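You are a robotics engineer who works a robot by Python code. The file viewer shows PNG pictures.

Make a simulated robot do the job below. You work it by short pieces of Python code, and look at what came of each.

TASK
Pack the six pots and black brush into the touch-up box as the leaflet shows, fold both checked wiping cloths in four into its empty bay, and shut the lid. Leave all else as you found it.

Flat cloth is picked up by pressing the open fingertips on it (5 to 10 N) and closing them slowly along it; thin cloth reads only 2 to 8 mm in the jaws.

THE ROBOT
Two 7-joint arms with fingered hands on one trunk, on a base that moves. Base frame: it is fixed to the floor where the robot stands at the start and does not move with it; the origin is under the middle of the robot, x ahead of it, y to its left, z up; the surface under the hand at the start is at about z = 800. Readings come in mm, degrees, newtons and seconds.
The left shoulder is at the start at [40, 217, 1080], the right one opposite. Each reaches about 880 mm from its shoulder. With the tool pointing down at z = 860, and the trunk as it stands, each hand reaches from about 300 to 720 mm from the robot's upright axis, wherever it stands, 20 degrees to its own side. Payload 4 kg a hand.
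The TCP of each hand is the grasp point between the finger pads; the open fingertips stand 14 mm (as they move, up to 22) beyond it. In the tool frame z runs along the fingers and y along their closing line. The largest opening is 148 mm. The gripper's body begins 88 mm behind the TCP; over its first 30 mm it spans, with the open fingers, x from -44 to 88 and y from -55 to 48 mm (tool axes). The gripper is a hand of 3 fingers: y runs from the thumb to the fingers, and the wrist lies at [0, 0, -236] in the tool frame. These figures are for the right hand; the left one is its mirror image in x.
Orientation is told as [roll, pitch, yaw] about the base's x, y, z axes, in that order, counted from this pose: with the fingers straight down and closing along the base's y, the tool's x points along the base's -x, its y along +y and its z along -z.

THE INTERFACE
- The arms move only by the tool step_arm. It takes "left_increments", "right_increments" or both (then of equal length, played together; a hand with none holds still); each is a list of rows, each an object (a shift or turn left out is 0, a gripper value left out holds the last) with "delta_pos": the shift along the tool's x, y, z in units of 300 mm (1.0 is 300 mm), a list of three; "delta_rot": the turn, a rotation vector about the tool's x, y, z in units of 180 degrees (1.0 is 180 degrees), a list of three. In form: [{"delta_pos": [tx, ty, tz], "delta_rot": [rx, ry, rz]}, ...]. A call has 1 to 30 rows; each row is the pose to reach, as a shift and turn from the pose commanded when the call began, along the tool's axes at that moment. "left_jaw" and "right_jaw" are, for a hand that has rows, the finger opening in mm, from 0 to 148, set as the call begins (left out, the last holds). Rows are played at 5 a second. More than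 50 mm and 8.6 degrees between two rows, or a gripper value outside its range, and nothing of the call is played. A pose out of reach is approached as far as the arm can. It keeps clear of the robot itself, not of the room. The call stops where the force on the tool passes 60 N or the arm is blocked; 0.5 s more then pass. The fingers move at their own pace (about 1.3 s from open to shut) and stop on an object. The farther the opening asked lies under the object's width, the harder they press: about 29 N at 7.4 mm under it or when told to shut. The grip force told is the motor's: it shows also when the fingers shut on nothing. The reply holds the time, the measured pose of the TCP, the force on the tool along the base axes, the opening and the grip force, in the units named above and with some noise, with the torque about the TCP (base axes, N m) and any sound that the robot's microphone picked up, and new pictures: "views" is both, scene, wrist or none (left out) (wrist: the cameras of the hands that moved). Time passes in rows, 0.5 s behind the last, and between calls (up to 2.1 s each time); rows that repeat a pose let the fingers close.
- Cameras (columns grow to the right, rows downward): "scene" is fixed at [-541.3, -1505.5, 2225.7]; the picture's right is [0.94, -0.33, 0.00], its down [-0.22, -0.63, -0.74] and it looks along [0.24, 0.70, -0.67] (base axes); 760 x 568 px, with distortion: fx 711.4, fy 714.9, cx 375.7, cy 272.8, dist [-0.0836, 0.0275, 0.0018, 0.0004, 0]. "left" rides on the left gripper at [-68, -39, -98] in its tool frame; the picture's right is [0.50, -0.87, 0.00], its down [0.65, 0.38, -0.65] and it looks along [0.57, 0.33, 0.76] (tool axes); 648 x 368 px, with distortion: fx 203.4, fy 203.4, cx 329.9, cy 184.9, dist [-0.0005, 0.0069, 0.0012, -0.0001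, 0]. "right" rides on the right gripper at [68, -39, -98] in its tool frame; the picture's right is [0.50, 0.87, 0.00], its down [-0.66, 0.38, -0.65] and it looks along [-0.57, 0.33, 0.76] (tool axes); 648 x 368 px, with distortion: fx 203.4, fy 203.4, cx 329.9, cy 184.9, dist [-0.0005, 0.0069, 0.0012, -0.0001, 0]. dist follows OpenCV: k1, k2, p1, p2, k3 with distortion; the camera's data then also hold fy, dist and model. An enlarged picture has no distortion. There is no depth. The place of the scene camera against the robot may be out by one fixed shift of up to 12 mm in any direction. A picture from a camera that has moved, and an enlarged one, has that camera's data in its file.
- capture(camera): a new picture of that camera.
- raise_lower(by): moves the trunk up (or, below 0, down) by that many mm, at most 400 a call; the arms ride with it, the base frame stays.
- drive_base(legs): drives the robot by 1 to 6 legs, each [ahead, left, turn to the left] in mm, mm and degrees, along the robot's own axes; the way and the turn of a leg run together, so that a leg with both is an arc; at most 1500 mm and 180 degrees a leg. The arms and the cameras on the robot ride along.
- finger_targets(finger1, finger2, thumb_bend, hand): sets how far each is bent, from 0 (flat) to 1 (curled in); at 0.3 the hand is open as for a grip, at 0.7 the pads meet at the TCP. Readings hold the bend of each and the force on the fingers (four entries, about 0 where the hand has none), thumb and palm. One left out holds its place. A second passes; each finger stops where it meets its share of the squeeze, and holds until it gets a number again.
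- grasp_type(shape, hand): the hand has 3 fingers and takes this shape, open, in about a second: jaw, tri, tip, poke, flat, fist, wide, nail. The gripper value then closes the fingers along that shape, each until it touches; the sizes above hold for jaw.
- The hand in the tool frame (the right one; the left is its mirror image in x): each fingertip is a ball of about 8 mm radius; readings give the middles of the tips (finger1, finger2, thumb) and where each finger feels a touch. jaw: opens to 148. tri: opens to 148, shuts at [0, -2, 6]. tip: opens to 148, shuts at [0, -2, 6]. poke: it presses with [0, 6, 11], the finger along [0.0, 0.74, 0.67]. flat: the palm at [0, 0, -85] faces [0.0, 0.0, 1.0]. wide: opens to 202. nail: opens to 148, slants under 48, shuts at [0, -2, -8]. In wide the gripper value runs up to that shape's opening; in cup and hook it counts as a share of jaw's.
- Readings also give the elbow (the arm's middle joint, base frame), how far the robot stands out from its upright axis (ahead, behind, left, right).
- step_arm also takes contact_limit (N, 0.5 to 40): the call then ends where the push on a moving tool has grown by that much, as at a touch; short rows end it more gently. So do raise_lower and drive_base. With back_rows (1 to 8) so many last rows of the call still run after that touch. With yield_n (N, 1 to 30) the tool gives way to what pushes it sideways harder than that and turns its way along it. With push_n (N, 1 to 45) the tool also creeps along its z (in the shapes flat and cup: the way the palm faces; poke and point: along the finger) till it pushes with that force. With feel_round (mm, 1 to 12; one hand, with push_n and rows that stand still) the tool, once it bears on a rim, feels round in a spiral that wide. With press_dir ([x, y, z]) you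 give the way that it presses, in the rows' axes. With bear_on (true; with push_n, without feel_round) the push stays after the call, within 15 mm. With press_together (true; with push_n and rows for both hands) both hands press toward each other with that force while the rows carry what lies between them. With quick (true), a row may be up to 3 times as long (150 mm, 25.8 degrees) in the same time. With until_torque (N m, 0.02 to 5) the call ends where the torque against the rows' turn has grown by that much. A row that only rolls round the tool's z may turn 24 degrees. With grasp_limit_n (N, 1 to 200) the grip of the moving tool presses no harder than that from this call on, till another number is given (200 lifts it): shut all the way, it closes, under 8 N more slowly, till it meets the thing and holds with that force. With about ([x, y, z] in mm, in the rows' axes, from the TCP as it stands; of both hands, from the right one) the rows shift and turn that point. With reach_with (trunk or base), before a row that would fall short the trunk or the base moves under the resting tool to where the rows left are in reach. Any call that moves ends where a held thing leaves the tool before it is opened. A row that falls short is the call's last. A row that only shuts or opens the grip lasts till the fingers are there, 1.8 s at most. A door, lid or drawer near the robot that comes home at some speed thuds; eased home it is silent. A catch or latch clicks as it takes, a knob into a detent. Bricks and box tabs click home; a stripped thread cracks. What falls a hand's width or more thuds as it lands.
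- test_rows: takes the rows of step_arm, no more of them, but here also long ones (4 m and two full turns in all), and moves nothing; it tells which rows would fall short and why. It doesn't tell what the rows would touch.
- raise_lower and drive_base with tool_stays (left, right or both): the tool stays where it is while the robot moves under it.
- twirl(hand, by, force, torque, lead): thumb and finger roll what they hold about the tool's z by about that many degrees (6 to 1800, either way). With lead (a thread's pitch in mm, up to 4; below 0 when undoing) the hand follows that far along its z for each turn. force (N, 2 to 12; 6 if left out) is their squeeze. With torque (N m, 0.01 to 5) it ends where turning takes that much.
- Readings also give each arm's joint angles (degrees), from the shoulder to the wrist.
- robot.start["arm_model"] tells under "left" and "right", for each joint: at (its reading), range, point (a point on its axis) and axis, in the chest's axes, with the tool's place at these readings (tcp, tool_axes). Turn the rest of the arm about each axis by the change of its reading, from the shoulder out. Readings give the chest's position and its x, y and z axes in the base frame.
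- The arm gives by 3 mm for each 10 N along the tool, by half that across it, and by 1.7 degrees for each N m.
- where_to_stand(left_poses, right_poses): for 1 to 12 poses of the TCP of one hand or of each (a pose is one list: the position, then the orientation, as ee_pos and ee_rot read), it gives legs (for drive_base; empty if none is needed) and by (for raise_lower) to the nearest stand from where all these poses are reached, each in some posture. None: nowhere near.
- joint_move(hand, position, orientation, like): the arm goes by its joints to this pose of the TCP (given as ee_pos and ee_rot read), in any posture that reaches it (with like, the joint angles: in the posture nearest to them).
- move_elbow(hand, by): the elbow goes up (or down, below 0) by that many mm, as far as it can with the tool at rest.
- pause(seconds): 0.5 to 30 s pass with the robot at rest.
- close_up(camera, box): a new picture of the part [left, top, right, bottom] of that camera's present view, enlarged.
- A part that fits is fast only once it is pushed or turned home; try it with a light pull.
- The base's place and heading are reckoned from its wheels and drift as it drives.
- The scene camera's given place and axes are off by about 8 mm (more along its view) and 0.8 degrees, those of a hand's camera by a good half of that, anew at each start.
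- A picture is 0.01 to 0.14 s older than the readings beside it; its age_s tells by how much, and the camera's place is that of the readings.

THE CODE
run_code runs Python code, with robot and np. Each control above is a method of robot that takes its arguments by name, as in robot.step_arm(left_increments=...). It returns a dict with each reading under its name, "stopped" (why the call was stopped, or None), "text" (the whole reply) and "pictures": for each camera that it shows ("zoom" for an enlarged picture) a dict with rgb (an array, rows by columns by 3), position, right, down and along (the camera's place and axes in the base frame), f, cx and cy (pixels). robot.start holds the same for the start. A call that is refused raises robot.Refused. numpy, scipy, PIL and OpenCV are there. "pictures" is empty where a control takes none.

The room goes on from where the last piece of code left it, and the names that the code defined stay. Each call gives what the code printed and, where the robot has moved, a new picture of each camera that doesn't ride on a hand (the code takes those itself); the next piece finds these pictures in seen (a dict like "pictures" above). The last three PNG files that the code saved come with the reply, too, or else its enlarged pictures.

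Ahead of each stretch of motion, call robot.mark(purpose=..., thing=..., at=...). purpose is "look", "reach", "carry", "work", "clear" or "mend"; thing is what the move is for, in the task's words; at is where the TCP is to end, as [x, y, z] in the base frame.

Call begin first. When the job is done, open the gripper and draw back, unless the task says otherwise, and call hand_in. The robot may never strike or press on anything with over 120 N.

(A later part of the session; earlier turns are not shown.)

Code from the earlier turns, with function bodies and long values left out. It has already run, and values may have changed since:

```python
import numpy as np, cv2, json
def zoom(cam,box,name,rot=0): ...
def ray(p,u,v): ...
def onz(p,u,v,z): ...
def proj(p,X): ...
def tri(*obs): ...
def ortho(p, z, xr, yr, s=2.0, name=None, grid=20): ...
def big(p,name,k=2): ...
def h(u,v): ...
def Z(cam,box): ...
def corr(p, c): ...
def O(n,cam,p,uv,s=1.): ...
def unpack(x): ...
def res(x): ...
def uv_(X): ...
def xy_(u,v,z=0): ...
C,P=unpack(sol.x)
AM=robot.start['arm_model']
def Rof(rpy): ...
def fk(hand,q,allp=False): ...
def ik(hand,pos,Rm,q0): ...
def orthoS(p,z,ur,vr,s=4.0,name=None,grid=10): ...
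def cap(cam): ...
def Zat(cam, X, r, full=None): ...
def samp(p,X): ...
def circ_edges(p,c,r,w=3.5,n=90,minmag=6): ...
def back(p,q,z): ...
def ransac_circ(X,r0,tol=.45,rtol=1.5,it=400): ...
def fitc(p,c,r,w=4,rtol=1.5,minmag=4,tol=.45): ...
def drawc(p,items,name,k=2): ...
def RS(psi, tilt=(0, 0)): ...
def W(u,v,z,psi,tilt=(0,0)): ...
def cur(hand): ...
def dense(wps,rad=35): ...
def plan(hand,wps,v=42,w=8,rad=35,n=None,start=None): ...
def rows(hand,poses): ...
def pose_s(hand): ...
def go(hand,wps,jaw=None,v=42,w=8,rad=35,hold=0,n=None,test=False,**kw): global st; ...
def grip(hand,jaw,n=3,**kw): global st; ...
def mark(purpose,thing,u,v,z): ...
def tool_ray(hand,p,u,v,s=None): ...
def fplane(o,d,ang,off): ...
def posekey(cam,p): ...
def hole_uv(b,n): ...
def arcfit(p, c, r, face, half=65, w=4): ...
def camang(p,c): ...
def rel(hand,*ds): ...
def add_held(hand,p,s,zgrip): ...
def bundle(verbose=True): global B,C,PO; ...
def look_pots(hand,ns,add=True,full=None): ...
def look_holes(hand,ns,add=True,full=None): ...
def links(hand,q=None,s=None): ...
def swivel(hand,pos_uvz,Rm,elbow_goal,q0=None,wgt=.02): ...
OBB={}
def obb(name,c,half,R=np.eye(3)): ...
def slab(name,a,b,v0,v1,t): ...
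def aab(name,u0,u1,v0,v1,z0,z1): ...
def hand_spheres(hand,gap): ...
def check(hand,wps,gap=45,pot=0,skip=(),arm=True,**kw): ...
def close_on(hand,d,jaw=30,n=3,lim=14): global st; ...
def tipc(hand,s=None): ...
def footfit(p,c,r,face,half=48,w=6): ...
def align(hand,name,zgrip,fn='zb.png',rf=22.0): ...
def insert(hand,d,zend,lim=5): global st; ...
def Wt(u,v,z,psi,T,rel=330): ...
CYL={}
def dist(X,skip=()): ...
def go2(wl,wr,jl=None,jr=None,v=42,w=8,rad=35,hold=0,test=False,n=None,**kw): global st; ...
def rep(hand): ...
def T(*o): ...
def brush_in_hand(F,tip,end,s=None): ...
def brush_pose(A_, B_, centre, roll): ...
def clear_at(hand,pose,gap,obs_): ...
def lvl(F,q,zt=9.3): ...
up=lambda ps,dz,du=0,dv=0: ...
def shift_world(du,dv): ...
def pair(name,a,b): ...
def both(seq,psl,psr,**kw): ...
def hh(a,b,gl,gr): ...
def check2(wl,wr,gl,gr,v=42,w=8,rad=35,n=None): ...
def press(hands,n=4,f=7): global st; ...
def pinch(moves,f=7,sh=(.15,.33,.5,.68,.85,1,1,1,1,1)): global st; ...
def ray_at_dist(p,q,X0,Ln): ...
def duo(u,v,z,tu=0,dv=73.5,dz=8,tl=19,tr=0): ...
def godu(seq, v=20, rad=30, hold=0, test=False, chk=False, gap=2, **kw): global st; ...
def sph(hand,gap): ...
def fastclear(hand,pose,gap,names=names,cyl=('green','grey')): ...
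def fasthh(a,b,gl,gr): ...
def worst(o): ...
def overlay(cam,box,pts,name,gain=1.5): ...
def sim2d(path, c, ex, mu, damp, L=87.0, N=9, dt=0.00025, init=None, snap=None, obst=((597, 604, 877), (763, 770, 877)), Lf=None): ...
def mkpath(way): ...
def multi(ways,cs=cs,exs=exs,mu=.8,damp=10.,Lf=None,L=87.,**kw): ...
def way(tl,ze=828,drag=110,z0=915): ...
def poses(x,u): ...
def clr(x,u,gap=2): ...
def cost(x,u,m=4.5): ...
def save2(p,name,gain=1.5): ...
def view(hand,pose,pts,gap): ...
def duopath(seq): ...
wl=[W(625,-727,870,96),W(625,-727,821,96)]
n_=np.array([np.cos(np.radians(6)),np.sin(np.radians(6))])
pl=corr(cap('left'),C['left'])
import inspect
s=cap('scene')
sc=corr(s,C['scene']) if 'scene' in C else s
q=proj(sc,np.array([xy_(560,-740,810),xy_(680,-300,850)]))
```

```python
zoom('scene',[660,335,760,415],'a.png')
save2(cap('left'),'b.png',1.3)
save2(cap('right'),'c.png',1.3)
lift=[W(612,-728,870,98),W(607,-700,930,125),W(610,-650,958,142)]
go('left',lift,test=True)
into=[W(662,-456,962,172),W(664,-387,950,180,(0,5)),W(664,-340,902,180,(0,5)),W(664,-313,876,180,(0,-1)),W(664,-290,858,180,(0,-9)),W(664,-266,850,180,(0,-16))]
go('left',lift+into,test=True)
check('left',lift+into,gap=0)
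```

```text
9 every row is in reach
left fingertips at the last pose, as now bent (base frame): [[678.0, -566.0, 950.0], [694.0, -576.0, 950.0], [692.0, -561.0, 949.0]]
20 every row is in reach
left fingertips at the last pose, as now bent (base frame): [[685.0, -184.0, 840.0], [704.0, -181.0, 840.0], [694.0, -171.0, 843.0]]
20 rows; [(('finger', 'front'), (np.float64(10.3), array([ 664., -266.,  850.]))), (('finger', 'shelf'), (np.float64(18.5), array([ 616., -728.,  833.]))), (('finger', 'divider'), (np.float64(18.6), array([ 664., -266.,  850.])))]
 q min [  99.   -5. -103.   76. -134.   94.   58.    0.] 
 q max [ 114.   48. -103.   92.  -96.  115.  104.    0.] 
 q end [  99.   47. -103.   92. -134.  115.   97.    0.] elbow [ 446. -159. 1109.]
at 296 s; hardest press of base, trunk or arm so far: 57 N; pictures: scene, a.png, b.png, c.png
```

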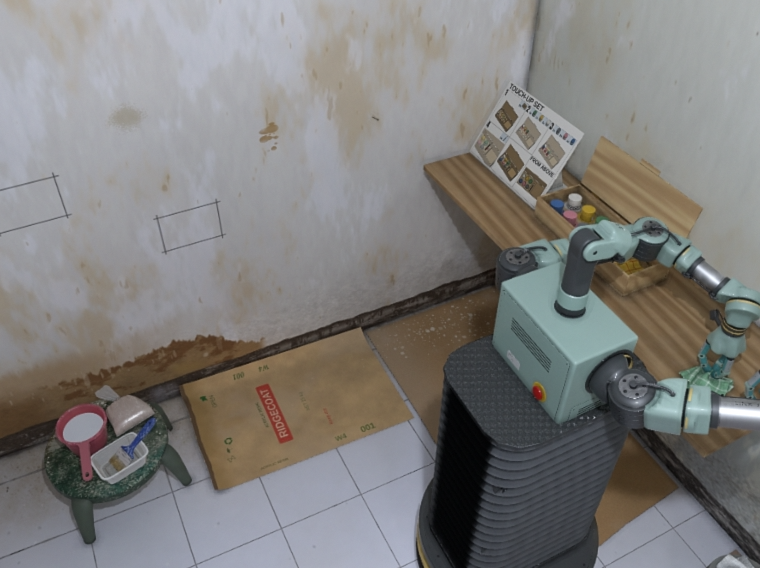

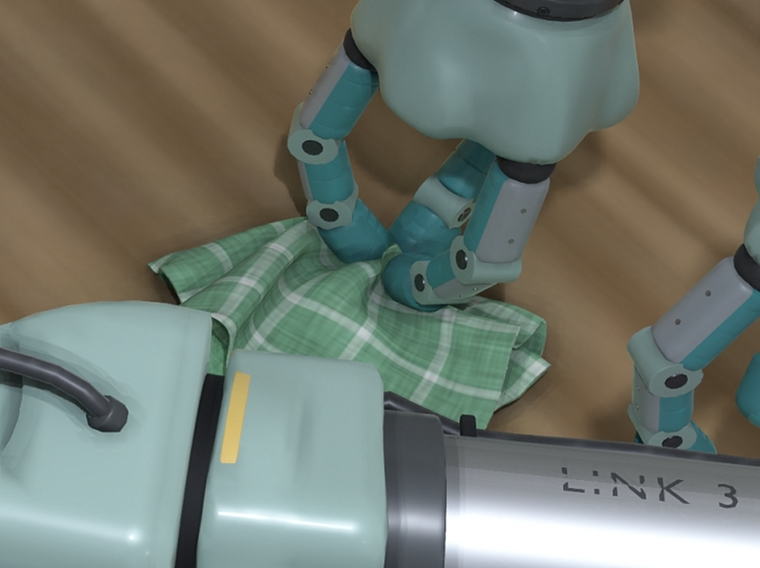

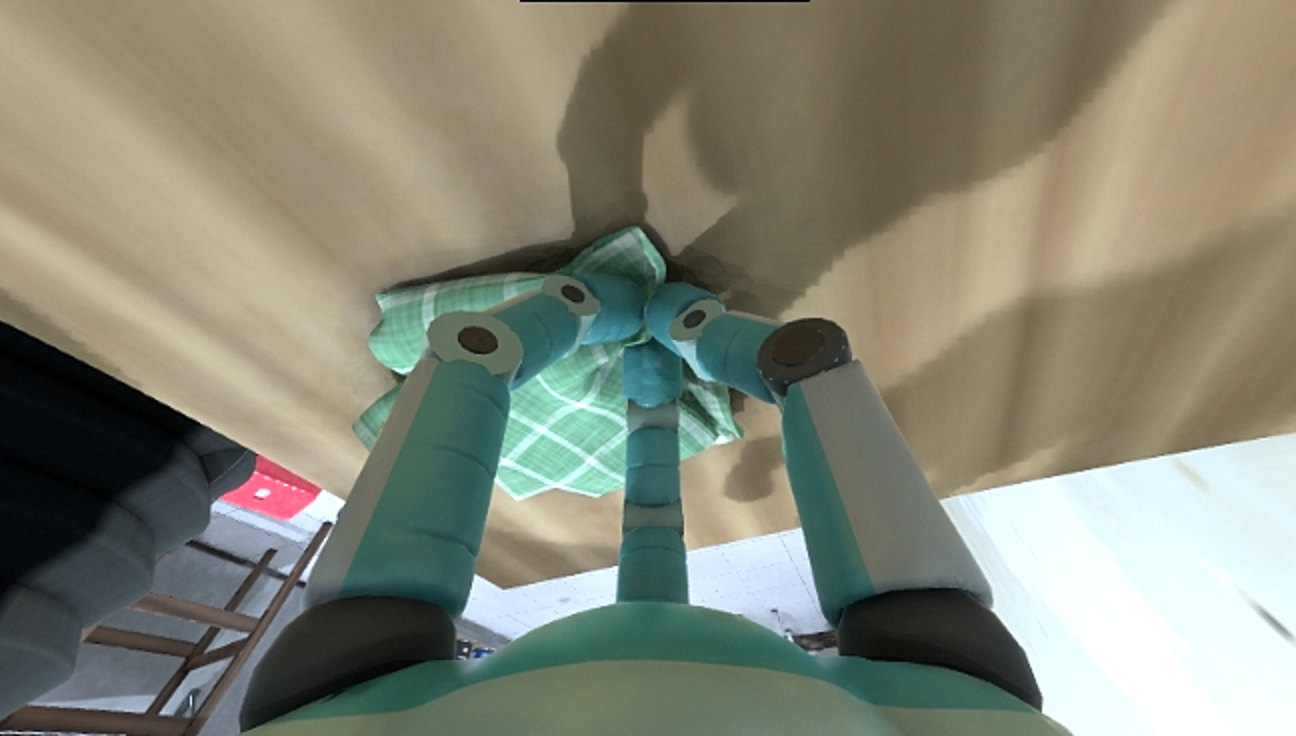

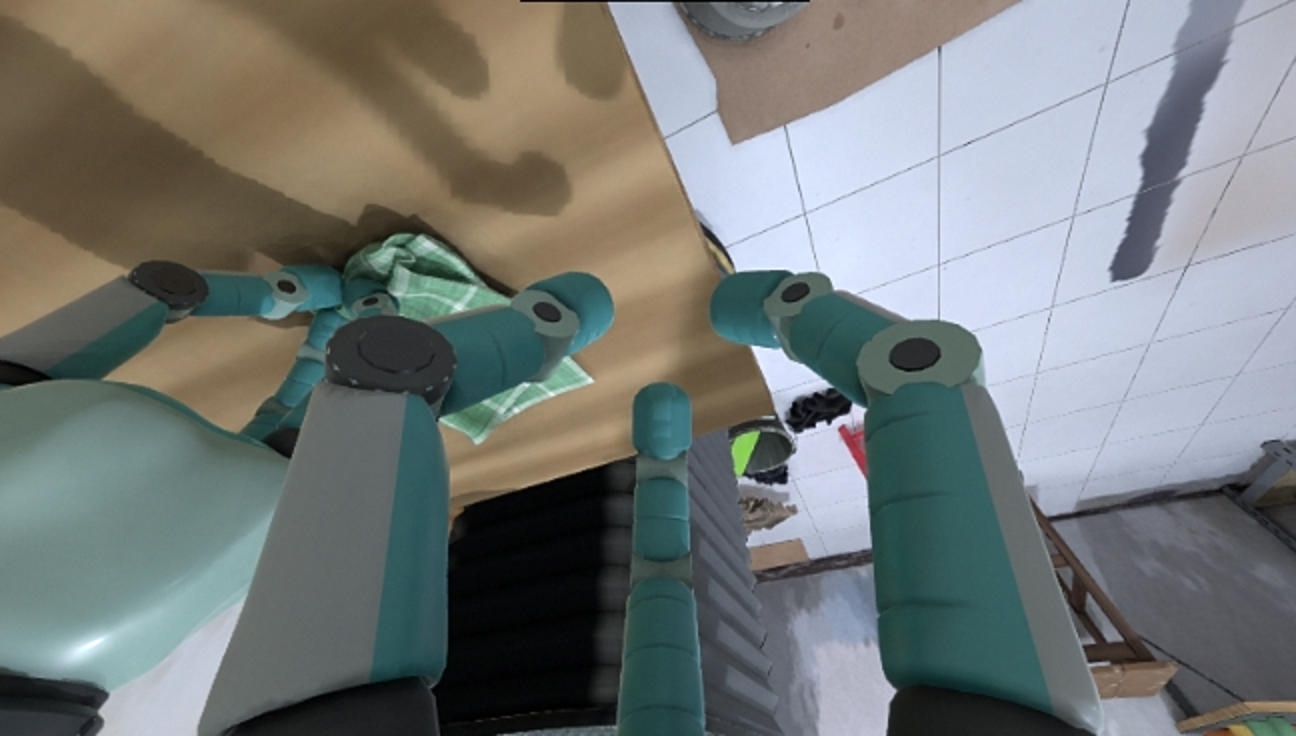

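```python
mark('carry','green checked cloth',612,-660,958)
lift=[W(609,-728,870,98),W(604,-712,930,124),W(612,-660,958,140)]
go('left',lift,v=26,w=7)
s=cap('scene'); sc=corr(s,C['scene'])
q=proj(sc,np.array([xy_(605,-665,900)]))[0]; print(q)
x0=int(min(q[0]-50,660)); zoom('scene',[x0,int(q[1]-45),x0+100,int(q[1]+45)],'a.png')
save2(cap('left'),'b.png',1.3)
save2(cap('right'),'c.png',1.3)
```

```text
left t 298.7 uvz,psi,tilt [ 611.5 -661.   954.4] 139.7 [ 0.2 -0.1] F [0.3 0.2 0.3] gap 0.1 grip 7.9 ff [0.1, 0.0, 0.0, 0.0, 0.1, 0.0] q [ 108.    6.  -96.   81. -106.  108.   90.] elbow [ 515. -389. 1184.] stopped None
[706.22 333.07]
at 300 s; hardest press of base, trunk or arm so far: 57 N; pictures: scene, a.png, b.png, c.png
```

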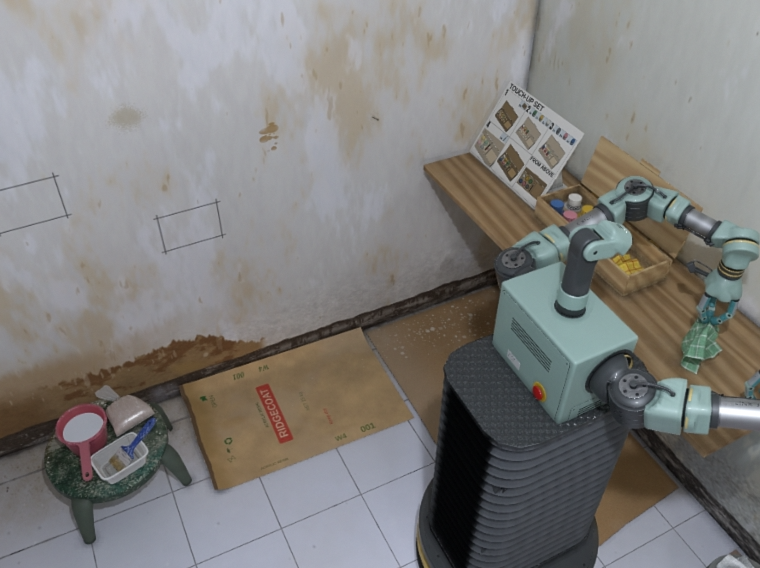

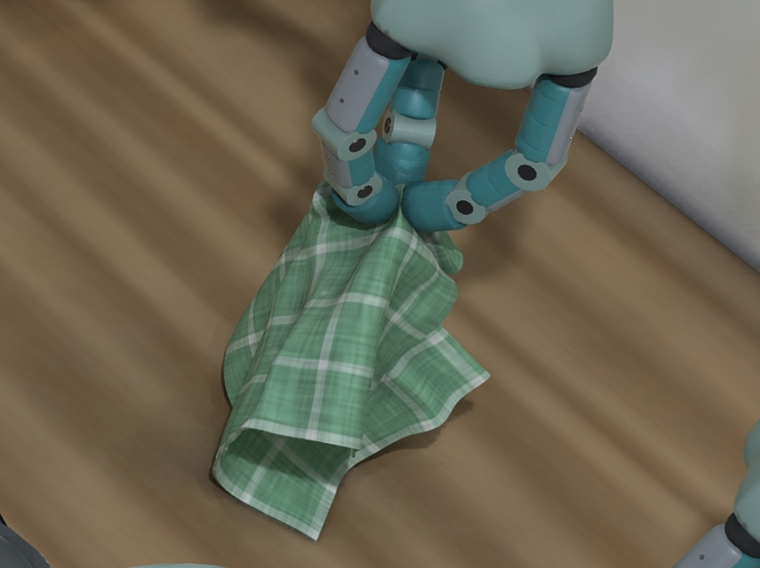

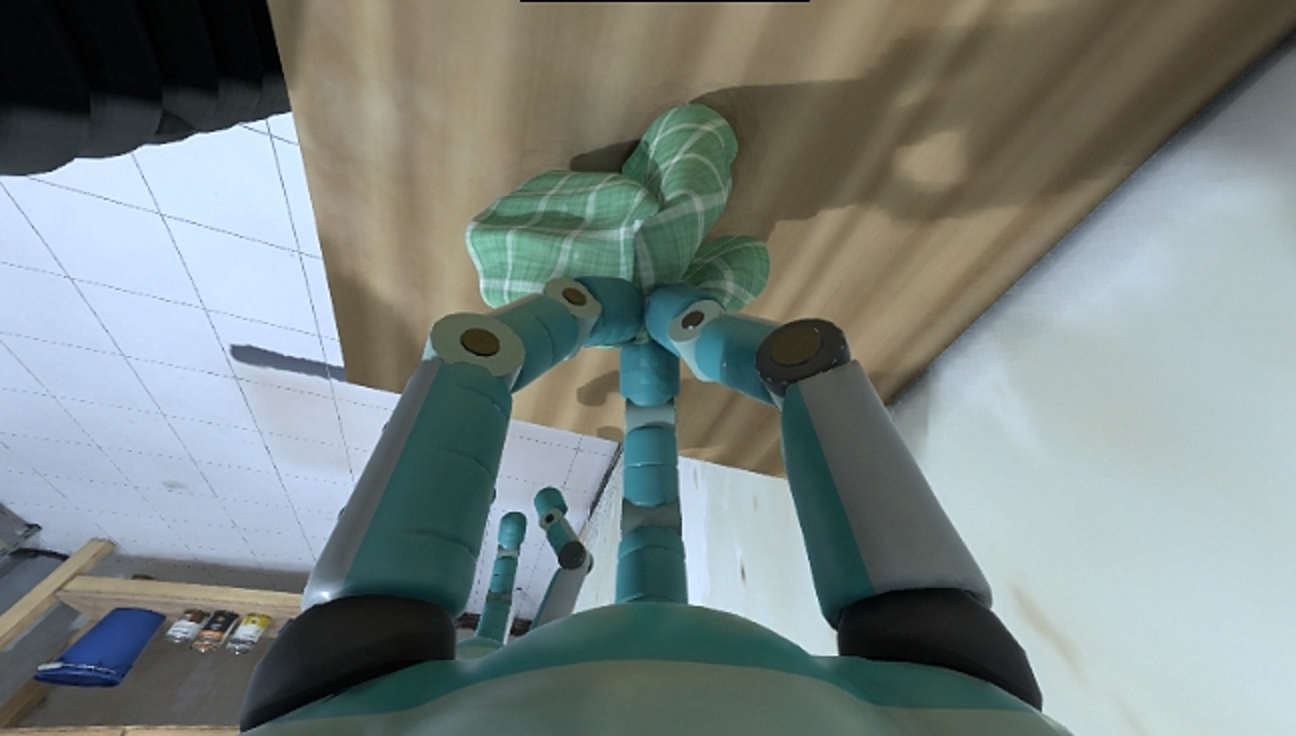

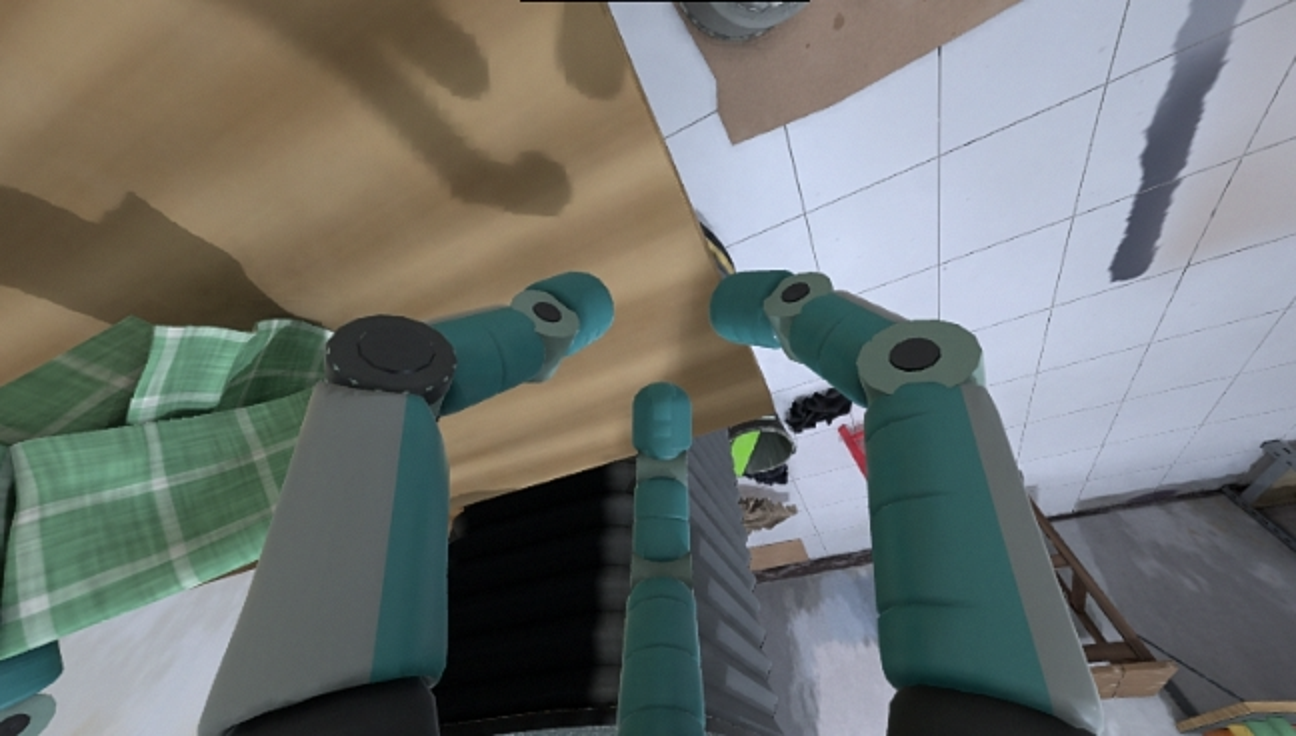

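```python
z=Z('scene',[672,305,732,380]); save2(z,'a.png',1.35)
z=Z('right',[0,120,200,368]); save2(z,'b.png',1.3)
z=Z('left',[210,30,410,190]); save2(z,'c.png',1.3)
print(z['rgb'].shape)
```

```text
(372, 648, 3)
at 304 s; hardest press of base, trunk or arm so far: 57 N; pictures: a.png, b.png, c.png
```

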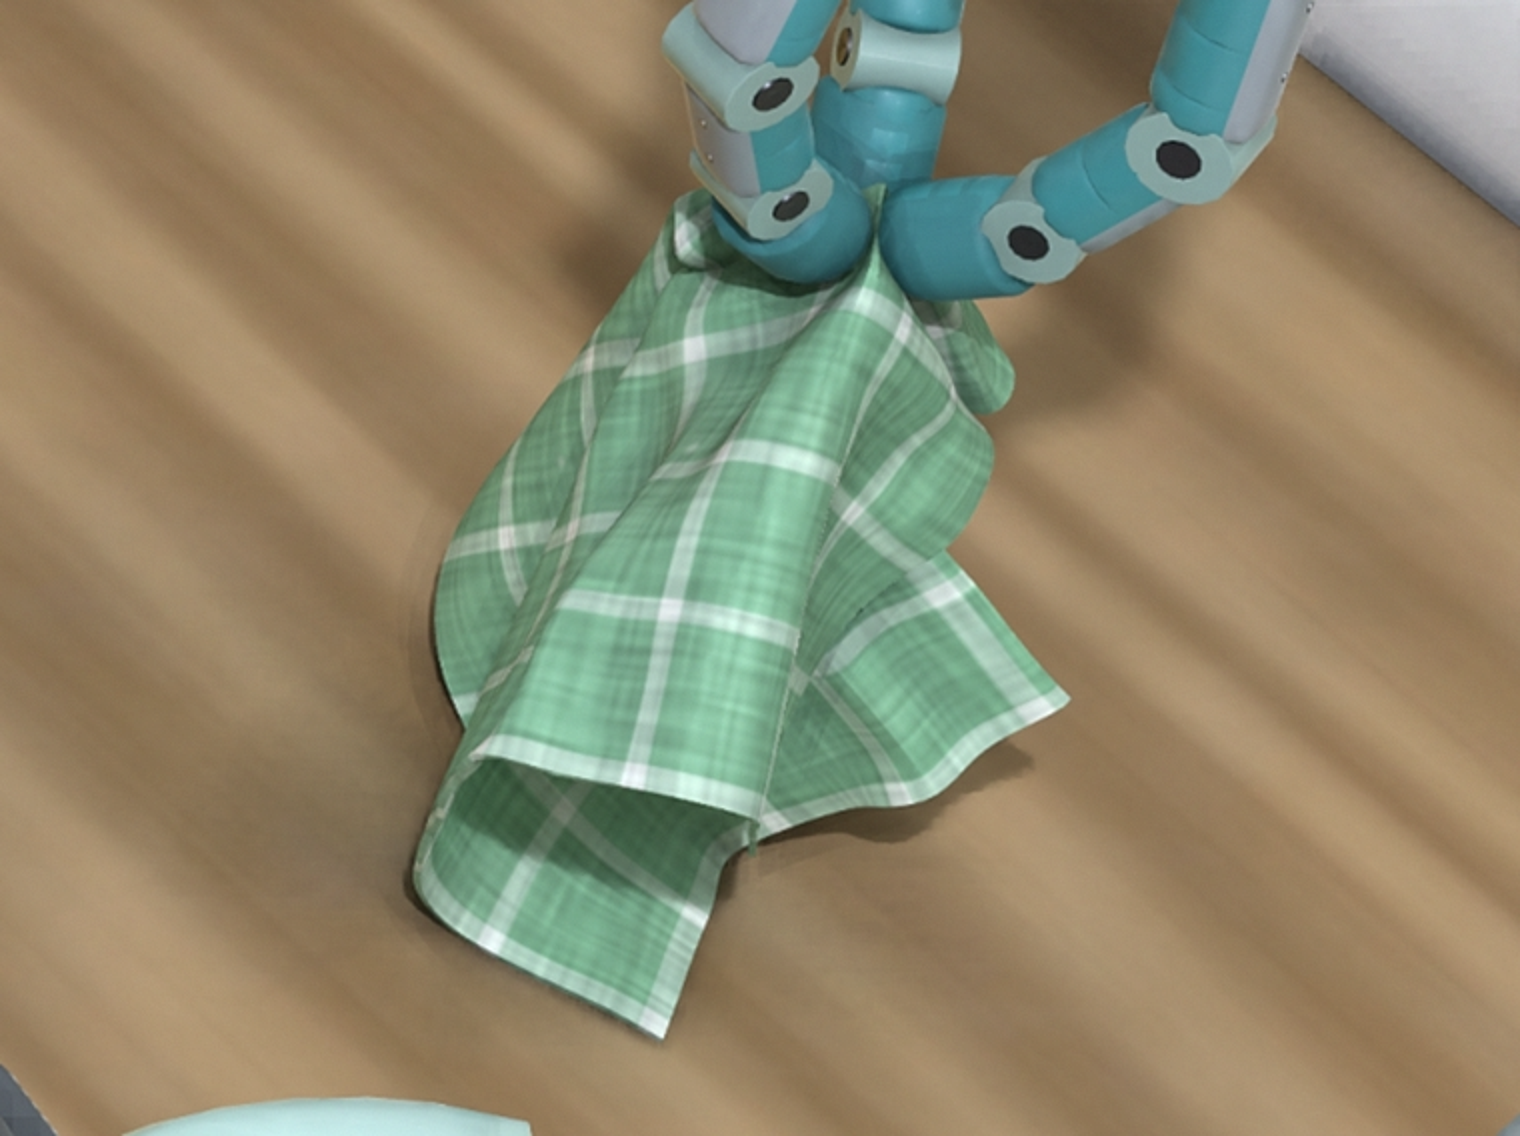

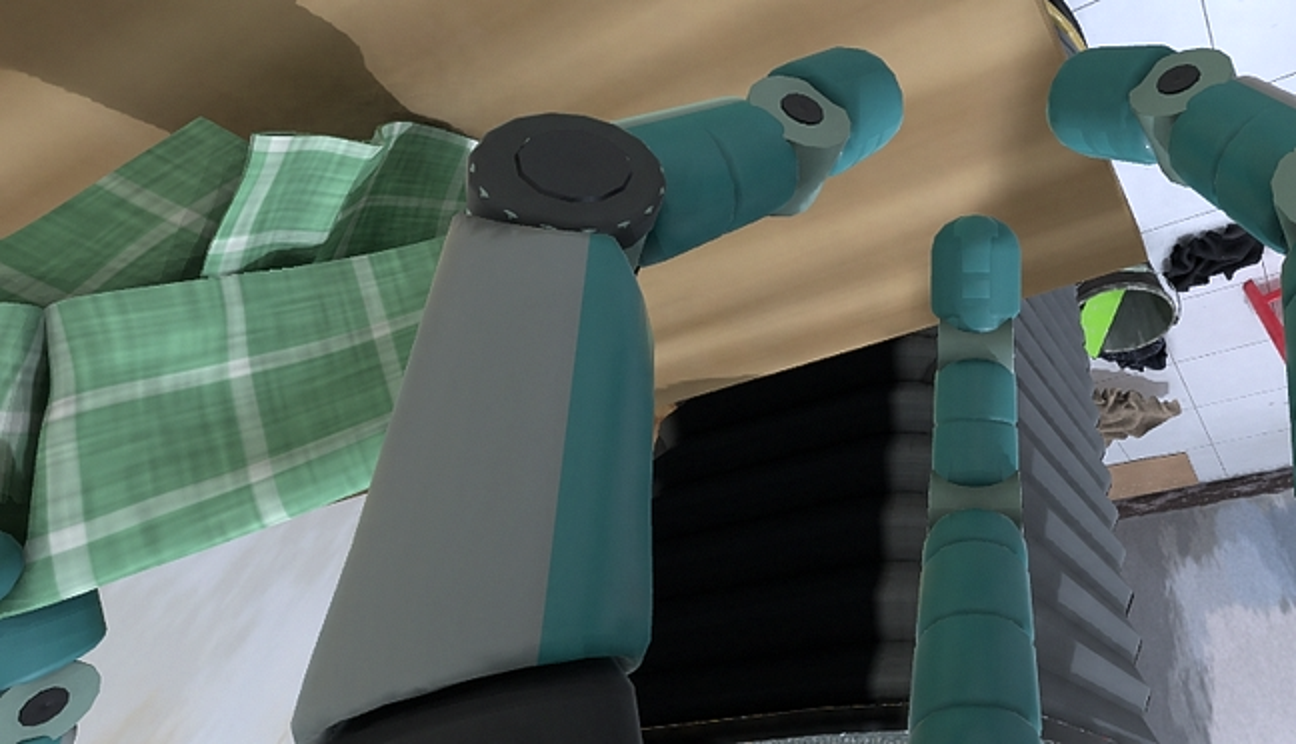

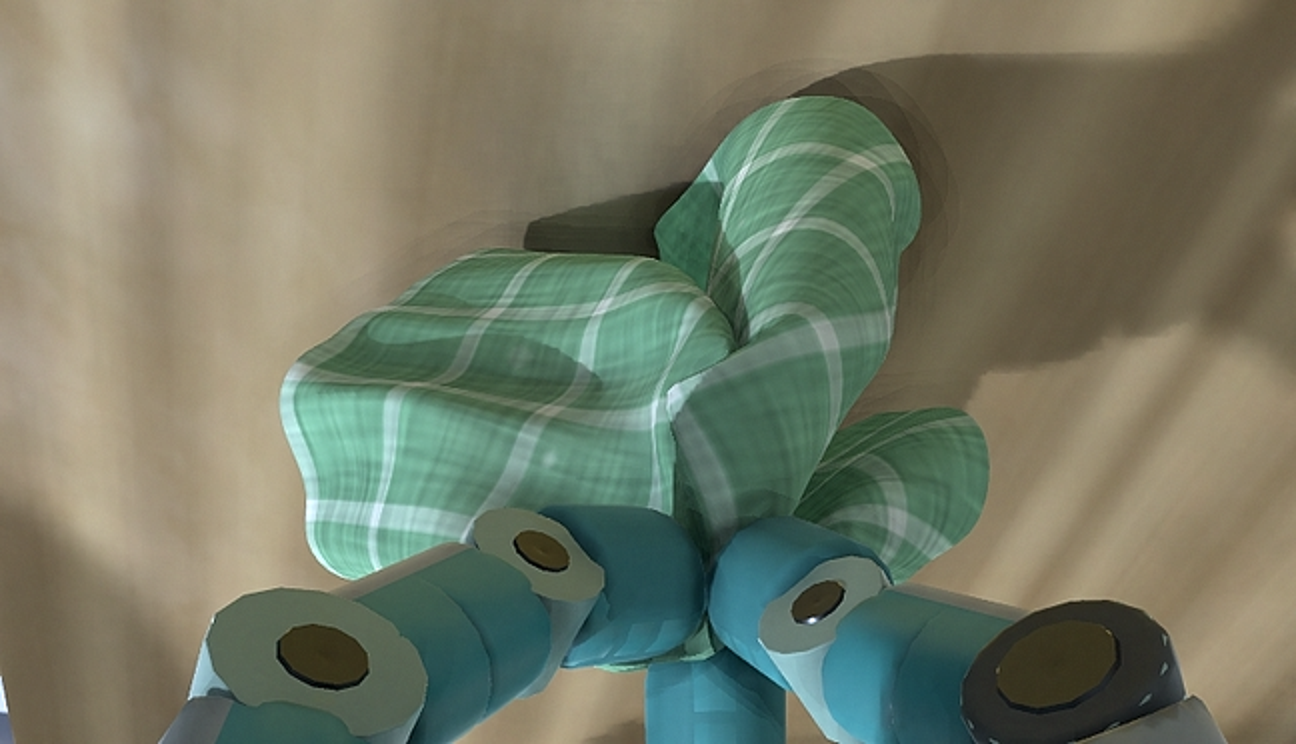

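```python
import linecache
ks=sorted([k for k in linecache.cache if k.startswith('code') and k[4:].isdigit()],key=lambda k:int(k[4:]))
print(ks[-1],len(ks))
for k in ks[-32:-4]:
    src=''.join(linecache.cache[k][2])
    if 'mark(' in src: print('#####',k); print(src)
```

```text
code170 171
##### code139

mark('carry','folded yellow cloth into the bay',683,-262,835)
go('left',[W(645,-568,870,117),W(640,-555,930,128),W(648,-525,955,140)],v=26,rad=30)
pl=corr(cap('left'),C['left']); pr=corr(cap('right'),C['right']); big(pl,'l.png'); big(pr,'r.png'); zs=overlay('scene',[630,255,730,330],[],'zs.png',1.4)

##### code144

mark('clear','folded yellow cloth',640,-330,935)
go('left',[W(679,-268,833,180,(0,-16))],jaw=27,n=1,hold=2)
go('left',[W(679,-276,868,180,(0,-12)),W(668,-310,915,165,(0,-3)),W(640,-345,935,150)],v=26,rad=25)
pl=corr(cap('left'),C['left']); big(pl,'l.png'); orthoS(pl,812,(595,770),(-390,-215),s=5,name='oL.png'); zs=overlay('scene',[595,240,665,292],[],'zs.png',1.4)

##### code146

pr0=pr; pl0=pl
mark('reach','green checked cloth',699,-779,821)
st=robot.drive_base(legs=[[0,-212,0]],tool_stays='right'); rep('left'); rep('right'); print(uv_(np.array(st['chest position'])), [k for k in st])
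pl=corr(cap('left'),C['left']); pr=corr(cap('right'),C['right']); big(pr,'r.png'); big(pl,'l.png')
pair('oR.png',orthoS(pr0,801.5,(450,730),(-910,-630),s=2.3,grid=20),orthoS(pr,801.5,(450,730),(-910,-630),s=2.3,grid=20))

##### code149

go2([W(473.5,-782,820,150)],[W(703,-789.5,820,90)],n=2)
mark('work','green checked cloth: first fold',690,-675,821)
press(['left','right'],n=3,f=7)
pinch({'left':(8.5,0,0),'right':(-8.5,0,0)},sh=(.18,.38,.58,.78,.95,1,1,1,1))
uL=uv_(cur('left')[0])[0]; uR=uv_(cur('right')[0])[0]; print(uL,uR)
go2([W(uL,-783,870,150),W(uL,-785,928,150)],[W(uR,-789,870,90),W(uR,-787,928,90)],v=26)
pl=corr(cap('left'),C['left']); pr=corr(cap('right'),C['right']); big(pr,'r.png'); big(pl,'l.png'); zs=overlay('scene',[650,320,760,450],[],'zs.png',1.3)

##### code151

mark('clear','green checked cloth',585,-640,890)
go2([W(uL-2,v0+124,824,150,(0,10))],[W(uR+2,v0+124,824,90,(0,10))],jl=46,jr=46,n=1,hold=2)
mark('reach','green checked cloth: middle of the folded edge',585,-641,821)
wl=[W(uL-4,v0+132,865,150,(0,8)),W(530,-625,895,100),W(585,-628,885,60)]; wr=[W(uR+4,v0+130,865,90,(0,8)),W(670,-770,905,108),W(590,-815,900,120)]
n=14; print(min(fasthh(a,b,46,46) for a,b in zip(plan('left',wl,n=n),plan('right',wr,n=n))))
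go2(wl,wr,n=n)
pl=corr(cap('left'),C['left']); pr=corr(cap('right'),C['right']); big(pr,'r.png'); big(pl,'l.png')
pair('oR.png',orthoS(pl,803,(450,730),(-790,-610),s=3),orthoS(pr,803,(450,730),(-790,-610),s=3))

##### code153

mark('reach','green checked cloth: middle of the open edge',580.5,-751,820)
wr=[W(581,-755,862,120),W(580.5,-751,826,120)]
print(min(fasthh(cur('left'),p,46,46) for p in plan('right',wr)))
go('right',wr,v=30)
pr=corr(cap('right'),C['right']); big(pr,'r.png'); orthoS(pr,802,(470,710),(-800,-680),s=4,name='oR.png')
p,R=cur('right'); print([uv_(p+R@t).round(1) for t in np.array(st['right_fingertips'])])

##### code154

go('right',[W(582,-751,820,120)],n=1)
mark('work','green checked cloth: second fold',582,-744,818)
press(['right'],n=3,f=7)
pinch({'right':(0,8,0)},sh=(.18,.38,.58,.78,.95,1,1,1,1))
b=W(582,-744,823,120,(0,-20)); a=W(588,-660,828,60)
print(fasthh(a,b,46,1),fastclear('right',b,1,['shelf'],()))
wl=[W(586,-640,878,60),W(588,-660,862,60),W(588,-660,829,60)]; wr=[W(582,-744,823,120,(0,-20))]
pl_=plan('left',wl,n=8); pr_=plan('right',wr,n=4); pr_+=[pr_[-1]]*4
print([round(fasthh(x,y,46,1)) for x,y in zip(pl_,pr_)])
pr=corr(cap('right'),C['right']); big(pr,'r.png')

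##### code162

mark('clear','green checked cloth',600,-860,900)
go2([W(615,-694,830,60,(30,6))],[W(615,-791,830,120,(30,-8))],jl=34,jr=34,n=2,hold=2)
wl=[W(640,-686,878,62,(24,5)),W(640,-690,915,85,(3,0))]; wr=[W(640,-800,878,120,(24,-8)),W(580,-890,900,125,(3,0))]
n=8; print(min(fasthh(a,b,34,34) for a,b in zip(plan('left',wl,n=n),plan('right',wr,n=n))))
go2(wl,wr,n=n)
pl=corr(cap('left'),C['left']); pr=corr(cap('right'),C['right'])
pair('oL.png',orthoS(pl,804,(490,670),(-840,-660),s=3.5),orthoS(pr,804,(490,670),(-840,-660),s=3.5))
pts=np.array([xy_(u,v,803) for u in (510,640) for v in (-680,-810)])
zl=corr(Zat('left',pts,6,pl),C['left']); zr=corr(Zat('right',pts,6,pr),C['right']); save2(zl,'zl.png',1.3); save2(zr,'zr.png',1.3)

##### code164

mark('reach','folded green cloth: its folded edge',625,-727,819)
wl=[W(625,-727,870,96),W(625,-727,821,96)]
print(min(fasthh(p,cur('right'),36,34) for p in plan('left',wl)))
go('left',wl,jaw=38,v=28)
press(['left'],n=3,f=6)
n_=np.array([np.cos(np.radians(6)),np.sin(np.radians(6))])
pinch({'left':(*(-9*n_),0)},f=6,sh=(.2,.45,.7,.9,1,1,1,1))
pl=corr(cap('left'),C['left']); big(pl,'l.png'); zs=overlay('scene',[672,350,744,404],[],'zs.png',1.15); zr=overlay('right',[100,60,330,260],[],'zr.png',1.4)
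at 304 s; hardest press of base, trunk or arm so far: 57 N; pictures: none, as the robot has not moved
```

```python
zs=corr(Z('scene',[672,305,732,380]),C['scene']); zr=corr(Z('right',[0,120,200,368]),C['right']); zl=corr(Z('left',[210,30,410,190]),C['left'])
print('B',T((zs,(1070,700)),(zr,(250,135))))
print('B2',T((zs,(1070,700)),(zr,(200,118))))
print('A on shelf',uv_(onz(zs,*h(662,1037),802)).round(1))
for q in [(1070,700),(900,800),(760,825),(720,860),(700,915),(415,870),(490,945),(750,850),(760,815),(480,750)]:
    print(q,[uv_(onz(zs,*h(*q),z)).round(0) for z in (802,820,840,860)])
print('dark corner',[uv_(onz(zr,*h(200,118),z)).round(0) for z in (802,820,840,860)])
print('left: tip',[uv_(onz(zl,*h(657,235),z)).round(0) for z in (802,820,840,860)])
print('left: lobe',[uv_(onz(zl,*h(820,98),z)).round(0) for z in (802,820,840,860)])
print('left: lobe2',[uv_(onz(zl,*h(975,430),z)).round(0) for z in (802,820,840,860)])
print('left: lobe3',[uv_(onz(zl,*h(285,385),z)).round(0) for z in (802,820,840,860)])
pr=corr(cap('right'),C['right']); z2=Z('right',[0,130,130,300]); save2(z2,'b.png',1.5)
orthoS(zs,802,(480,720),(-800,-560),s=4,name='a.png',grid=20)
pl=corr(cap('left'),C['left']); orthoS(pl,802,(460,740),(-820,-520),s=3.5,name='c.png',grid=20)
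```

```text
B (array([ 644.2, -704. ,  851. ]), [1.3, 1.3])
B2 (array([ 651.2, -699.8,  848.2]), [4.6, 4.6])
A on shelf [ 566.1 -705.9  802. ]
(1070, 700) [array([ 692., -680.,  802.]), array([ 674., -689.,  820.]), array([ 654., -699.,  840.]), array([ 634., -710.,  860.])]
(900, 800) [array([ 646., -684.,  802.]), array([ 628., -693.,  820.]), array([ 609., -703.,  840.]), array([ 590., -714.,  860.])]
(760, 825) [array([ 619., -677.,  802.]), array([ 602., -686.,  820.]), array([ 583., -697.,  840.]), array([ 564., -707.,  860.])]
(720, 860) [array([ 606., -680.,  802.]), array([ 589., -689.,  820.]), array([ 570., -700.,  840.]), array([ 552., -710.,  860.])]
(700, 915) [array([ 593., -688.,  802.]), array([ 576., -697.,  820.]), array([ 558., -708.,  840.]), array([ 539., -718.,  860.])]
(415, 870) [array([ 556., -658.,  802.]), array([ 539., -667.,  820.]), array([ 521., -678.,  840.]), array([ 503., -689.,  860.])]
(490, 945) [array([ 555., -677.,  802.]), array([ 538., -686.,  820.]), array([ 520., -697.,  840.]), array([ 502., -707.,  860.])]
(750, 850) [array([ 613., -681.,  802.]), array([ 596., -690.,  820.]), array([ 577., -700.,  840.]), array([ 558., -711.,  860.])]
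(760, 815) [array([ 621., -675.,  802.]), array([ 603., -685.,  820.]), array([ 584., -695.,  840.]), array([ 565., -706.,  860.])]
(480, 750) [array([ 587., -641.,  802.]), array([ 571., -651.,  820.]), array([ 552., -662.,  840.]), array([ 533., -673.,  860.])]
dark corner [array([ 653., -616.,  802.]), array([ 653., -645.,  820.]), array([ 653., -678.,  840.]), array([ 654., -712.,  860.])]
left: tip [array([ 591., -655.,  802.]), array([ 591., -650.,  820.]), array([ 590., -645.,  840.]), array([ 590., -639.,  860.])]
left: lobe [array([ 618., -615.,  802.]), array([ 616., -613.,  820.]), array([ 613., -611.,  840.]), array([ 611., -609.,  860.])]
left: lobe2 [array([ 689., -673.,  802.]), array([ 682., -667.,  820.]), array([ 674., -660.,  840.]), array([ 666., -654.,  860.])]
left: lobe3 [array([ 506., -724.,  802.]), array([ 512., -715.,  820.]), array([ 519., -704.,  840.]), array([ 525., -693.,  860.])]
at 308 s; hardest press of base, trunk or arm so far: 57 N; pictures: b.png, a.png, c.png
```

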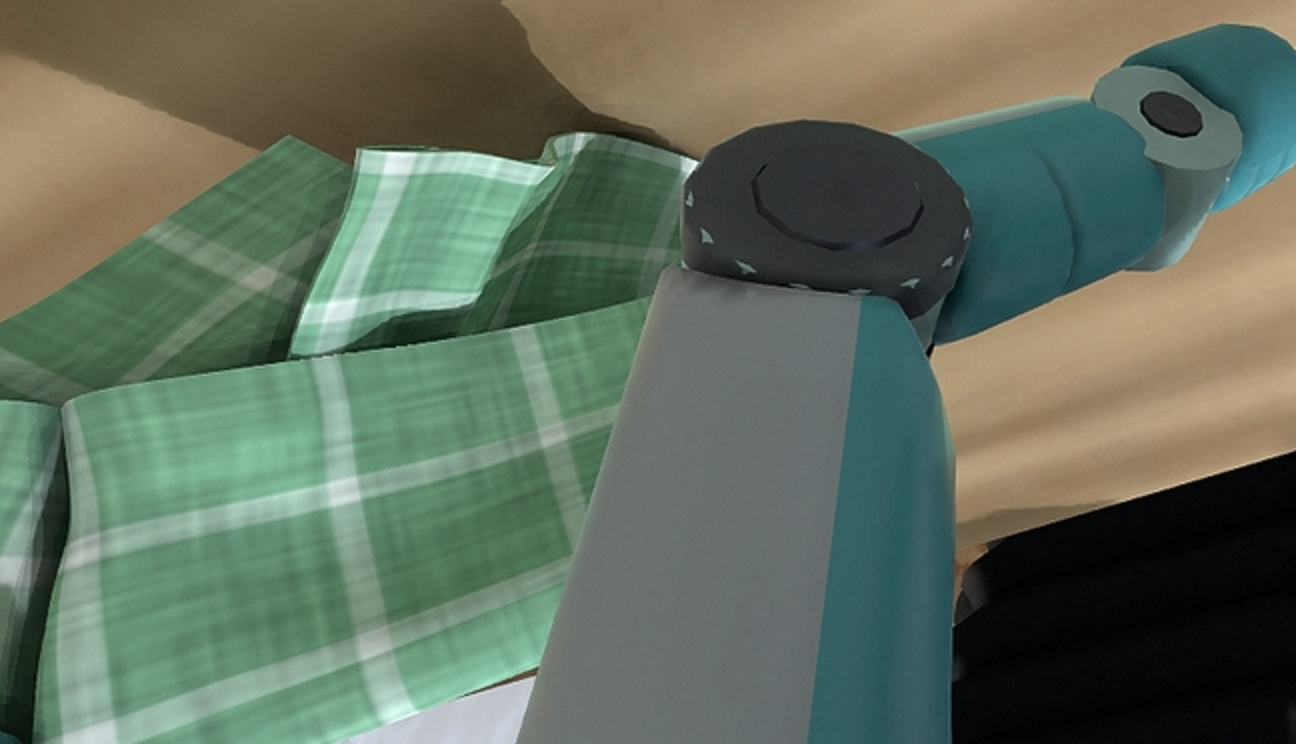

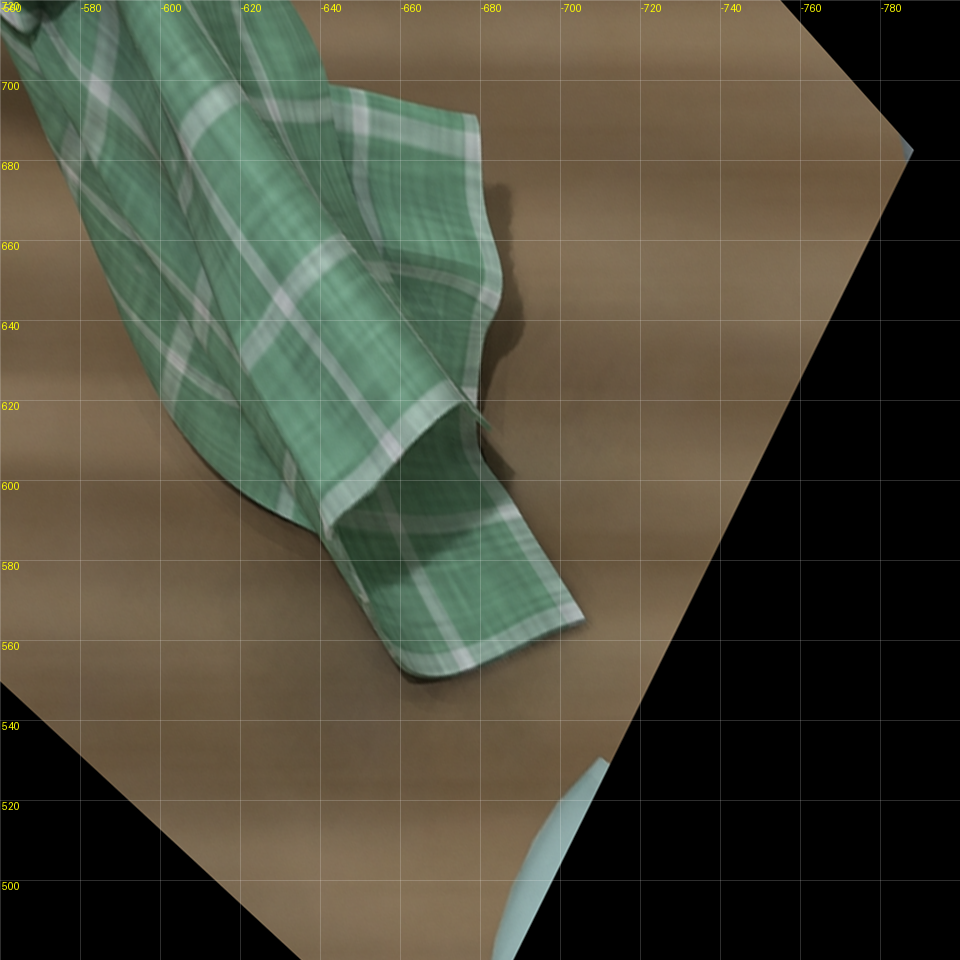

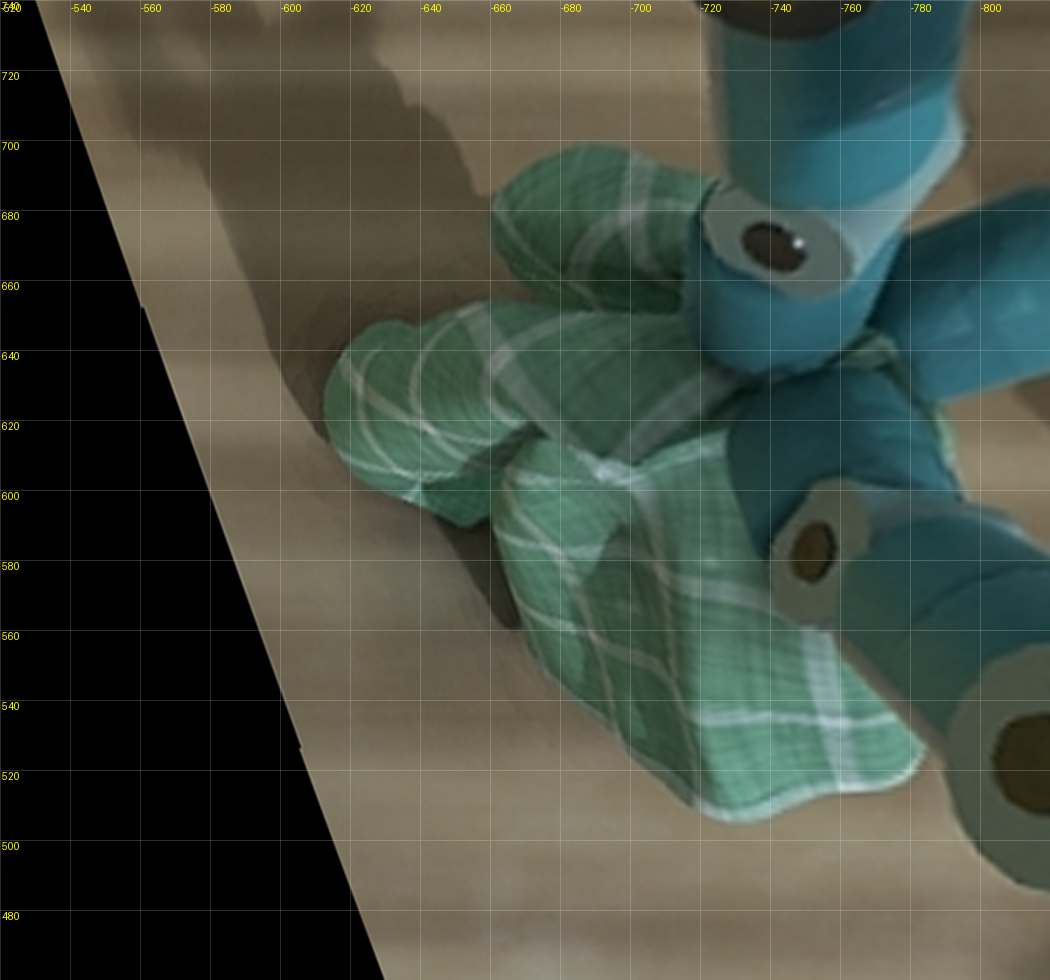

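```python
print(np.round(AM['left']['range']).tolist(), np.round(AM['right']['range']).tolist())
wl=[W(622,-595,930,135,(0,6))]; wr=[W(570,-760,900,104),W(568,-705,868,102,(0,-6))]
n=8; print([round(fasthh(a,b,1,32)) for a,b in zip(plan('left',wl,n=n),plan('right',wr,n=n))])
for v in (-700,-680,-660,-640): print(v,round(fasthh(wl[-1],W(572,v,818,102),1,32)))
go2(wl,wr,test=True,n=n)
print(view('right',wr[-1],[(566,-706,802),(575,-680,802),(580,-660,802)],32))
for pose in [W(600,-720,1090,102),W(600,-720,1100,102,(-20,-20)),W(620,-700,1120,102,(-30,-20))]:
    go('right',[pose],test=True)
```

```text
[[-66.0, 170.0], [-23.0, 147.0], [-147.0, 147.0], [2.0, 144.0], [-164.0, 164.0], [-164.0, 164.0], [-172.0, 172.0]] [[-66.0, 170.0], [-23.0, 147.0], [-147.0, 147.0], [2.0, 144.0], [-164.0, 164.0], [-164.0, 164.0], [-172.0, 172.0]]
[110, 98, 82, 67, 54, 54, 49, 46]
-700 19
-680 1
-660 -17
-640 -32
8 every row is in reach
left fingertips at the last pose, as now bent (base frame): [[683.0, -510.0, 925.0], [696.0, -519.0, 927.0], [698.0, -505.0, 924.0]]
right fingertips at the last pose, as now bent (base frame): [[650.0, -649.0, 859.0], [636.0, -610.0, 864.0], [678.0, -617.0, 862.0]]
[(675, 252, 'ok'), (621, 277, 'ok'), (587, 297, 'hid')]
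8 right hand would fall short: row 7, 8 (row 7: the arm would meet the other arm; short by 26.0 mm and 2.0 degrees; the last pose is in reach with the trunk moved by -150.0 mm; with reach_with the robot looks for a place from which the rows are in reach)
right fingertips at the last pose, as now bent (base frame): [[684.0, -660.0, 1084.0], [670.0, -620.0, 1084.0], [712.0, -628.0, 1084.0]]
9 every row is in reach
right fingertips at the last pose, as now bent (base frame): [[687.0, -656.0, 1084.0], [672.0, -618.0, 1095.0], [712.0, -627.0, 1104.0]]
9 right hand would fall short: row 8, 9 (row 8: the arm would meet the other arm; short by 7.0 mm and 1.0 degrees; the last pose is in reach with the trunk moved by 50.0 mm; with reach_with the robot looks for a place from which the rows are in reach)
right fingertips at the last pose, as now bent (base frame): [[707.0, -633.0, 1104.0], [690.0, -595.0, 1113.0], [728.0, -606.0, 1128.0]]
at 310 s; hardest press of base, trunk or arm so far: 57 N; pictures: scene
```

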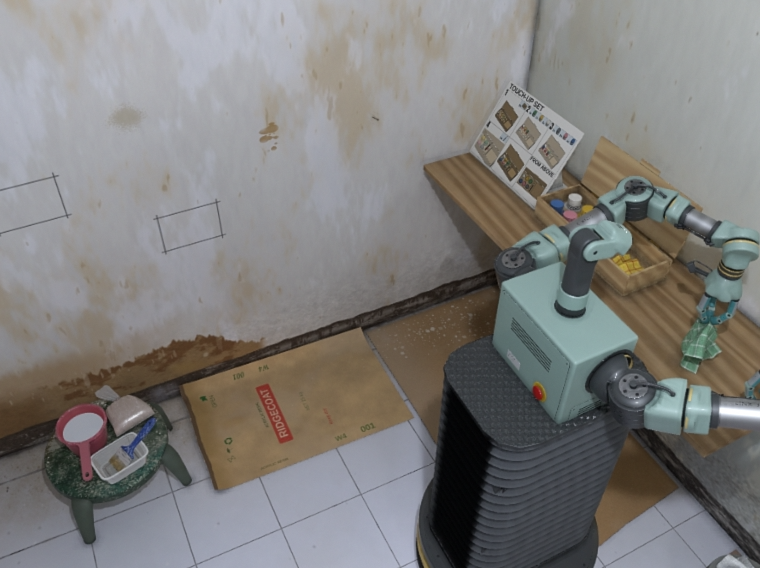

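```python
wl=[W(620,-630,925,138,(0,5)),W(634,-578,900,135,(3,14))]; wr=[W(570,-770,900,106),W(568,-712,866,102)]
n=9; print([round(fasthh(a,b,1,32)) for a,b in zip(plan('left',wl,n=n),plan('right',wr,n=n))])
for v in (-700,-680,-660): print(v,round(fasthh(wl[-1],W(578,v,818,102),1,32)))
mark('mend','green checked cloth: its inner half slid out, take a corner to spread it',572,-695,820)
go2(wl,wr,jr=32,n=n)
pr=corr(cap('right'),C['right']); big(pr,'r.png'); orthoS(pr,802,(500,700),(-760,-560),s=4.5,name='oR.png'); zs=overlay('scene',[655,295,735,380],[],'zs.png',1.3)
```

```text
[113, 105, 96, 88, 86, 85, 79, 75, 73]
-700 56
-680 40
-660 24
left t 312.3 uvz,psi,tilt [ 634.8 -577.4  901.1] 135.2 [ 2.8 13.7] F [-0.5 -0.4 -0.7] gap 0.1 grip 7.2 ff [0.0, 0.0, 0.0, 0.0, 0.0, 0.0] q [  97.   25.  -91.   90. -104.   96.   82.] elbow [ 509. -270. 1115.] stopped None
right t 312.3 uvz,psi,tilt [ 568.4 -711.4  864.7] 102.3 [0.1 0.3] F [-0.2 -0.4 -0.1] gap 32.3 grip 0.0 ff [0.1, 0.0, 0.0, 0.0, 0.1, 0.0] q [ 100.   27.  -98.  109. -114.  102.   37.] elbow [ 497. -969. 1128.] stopped None
at 314 s; hardest press of base, trunk or arm so far: 57 N; pictures: scene, r.png, oR.png, zs.png
```

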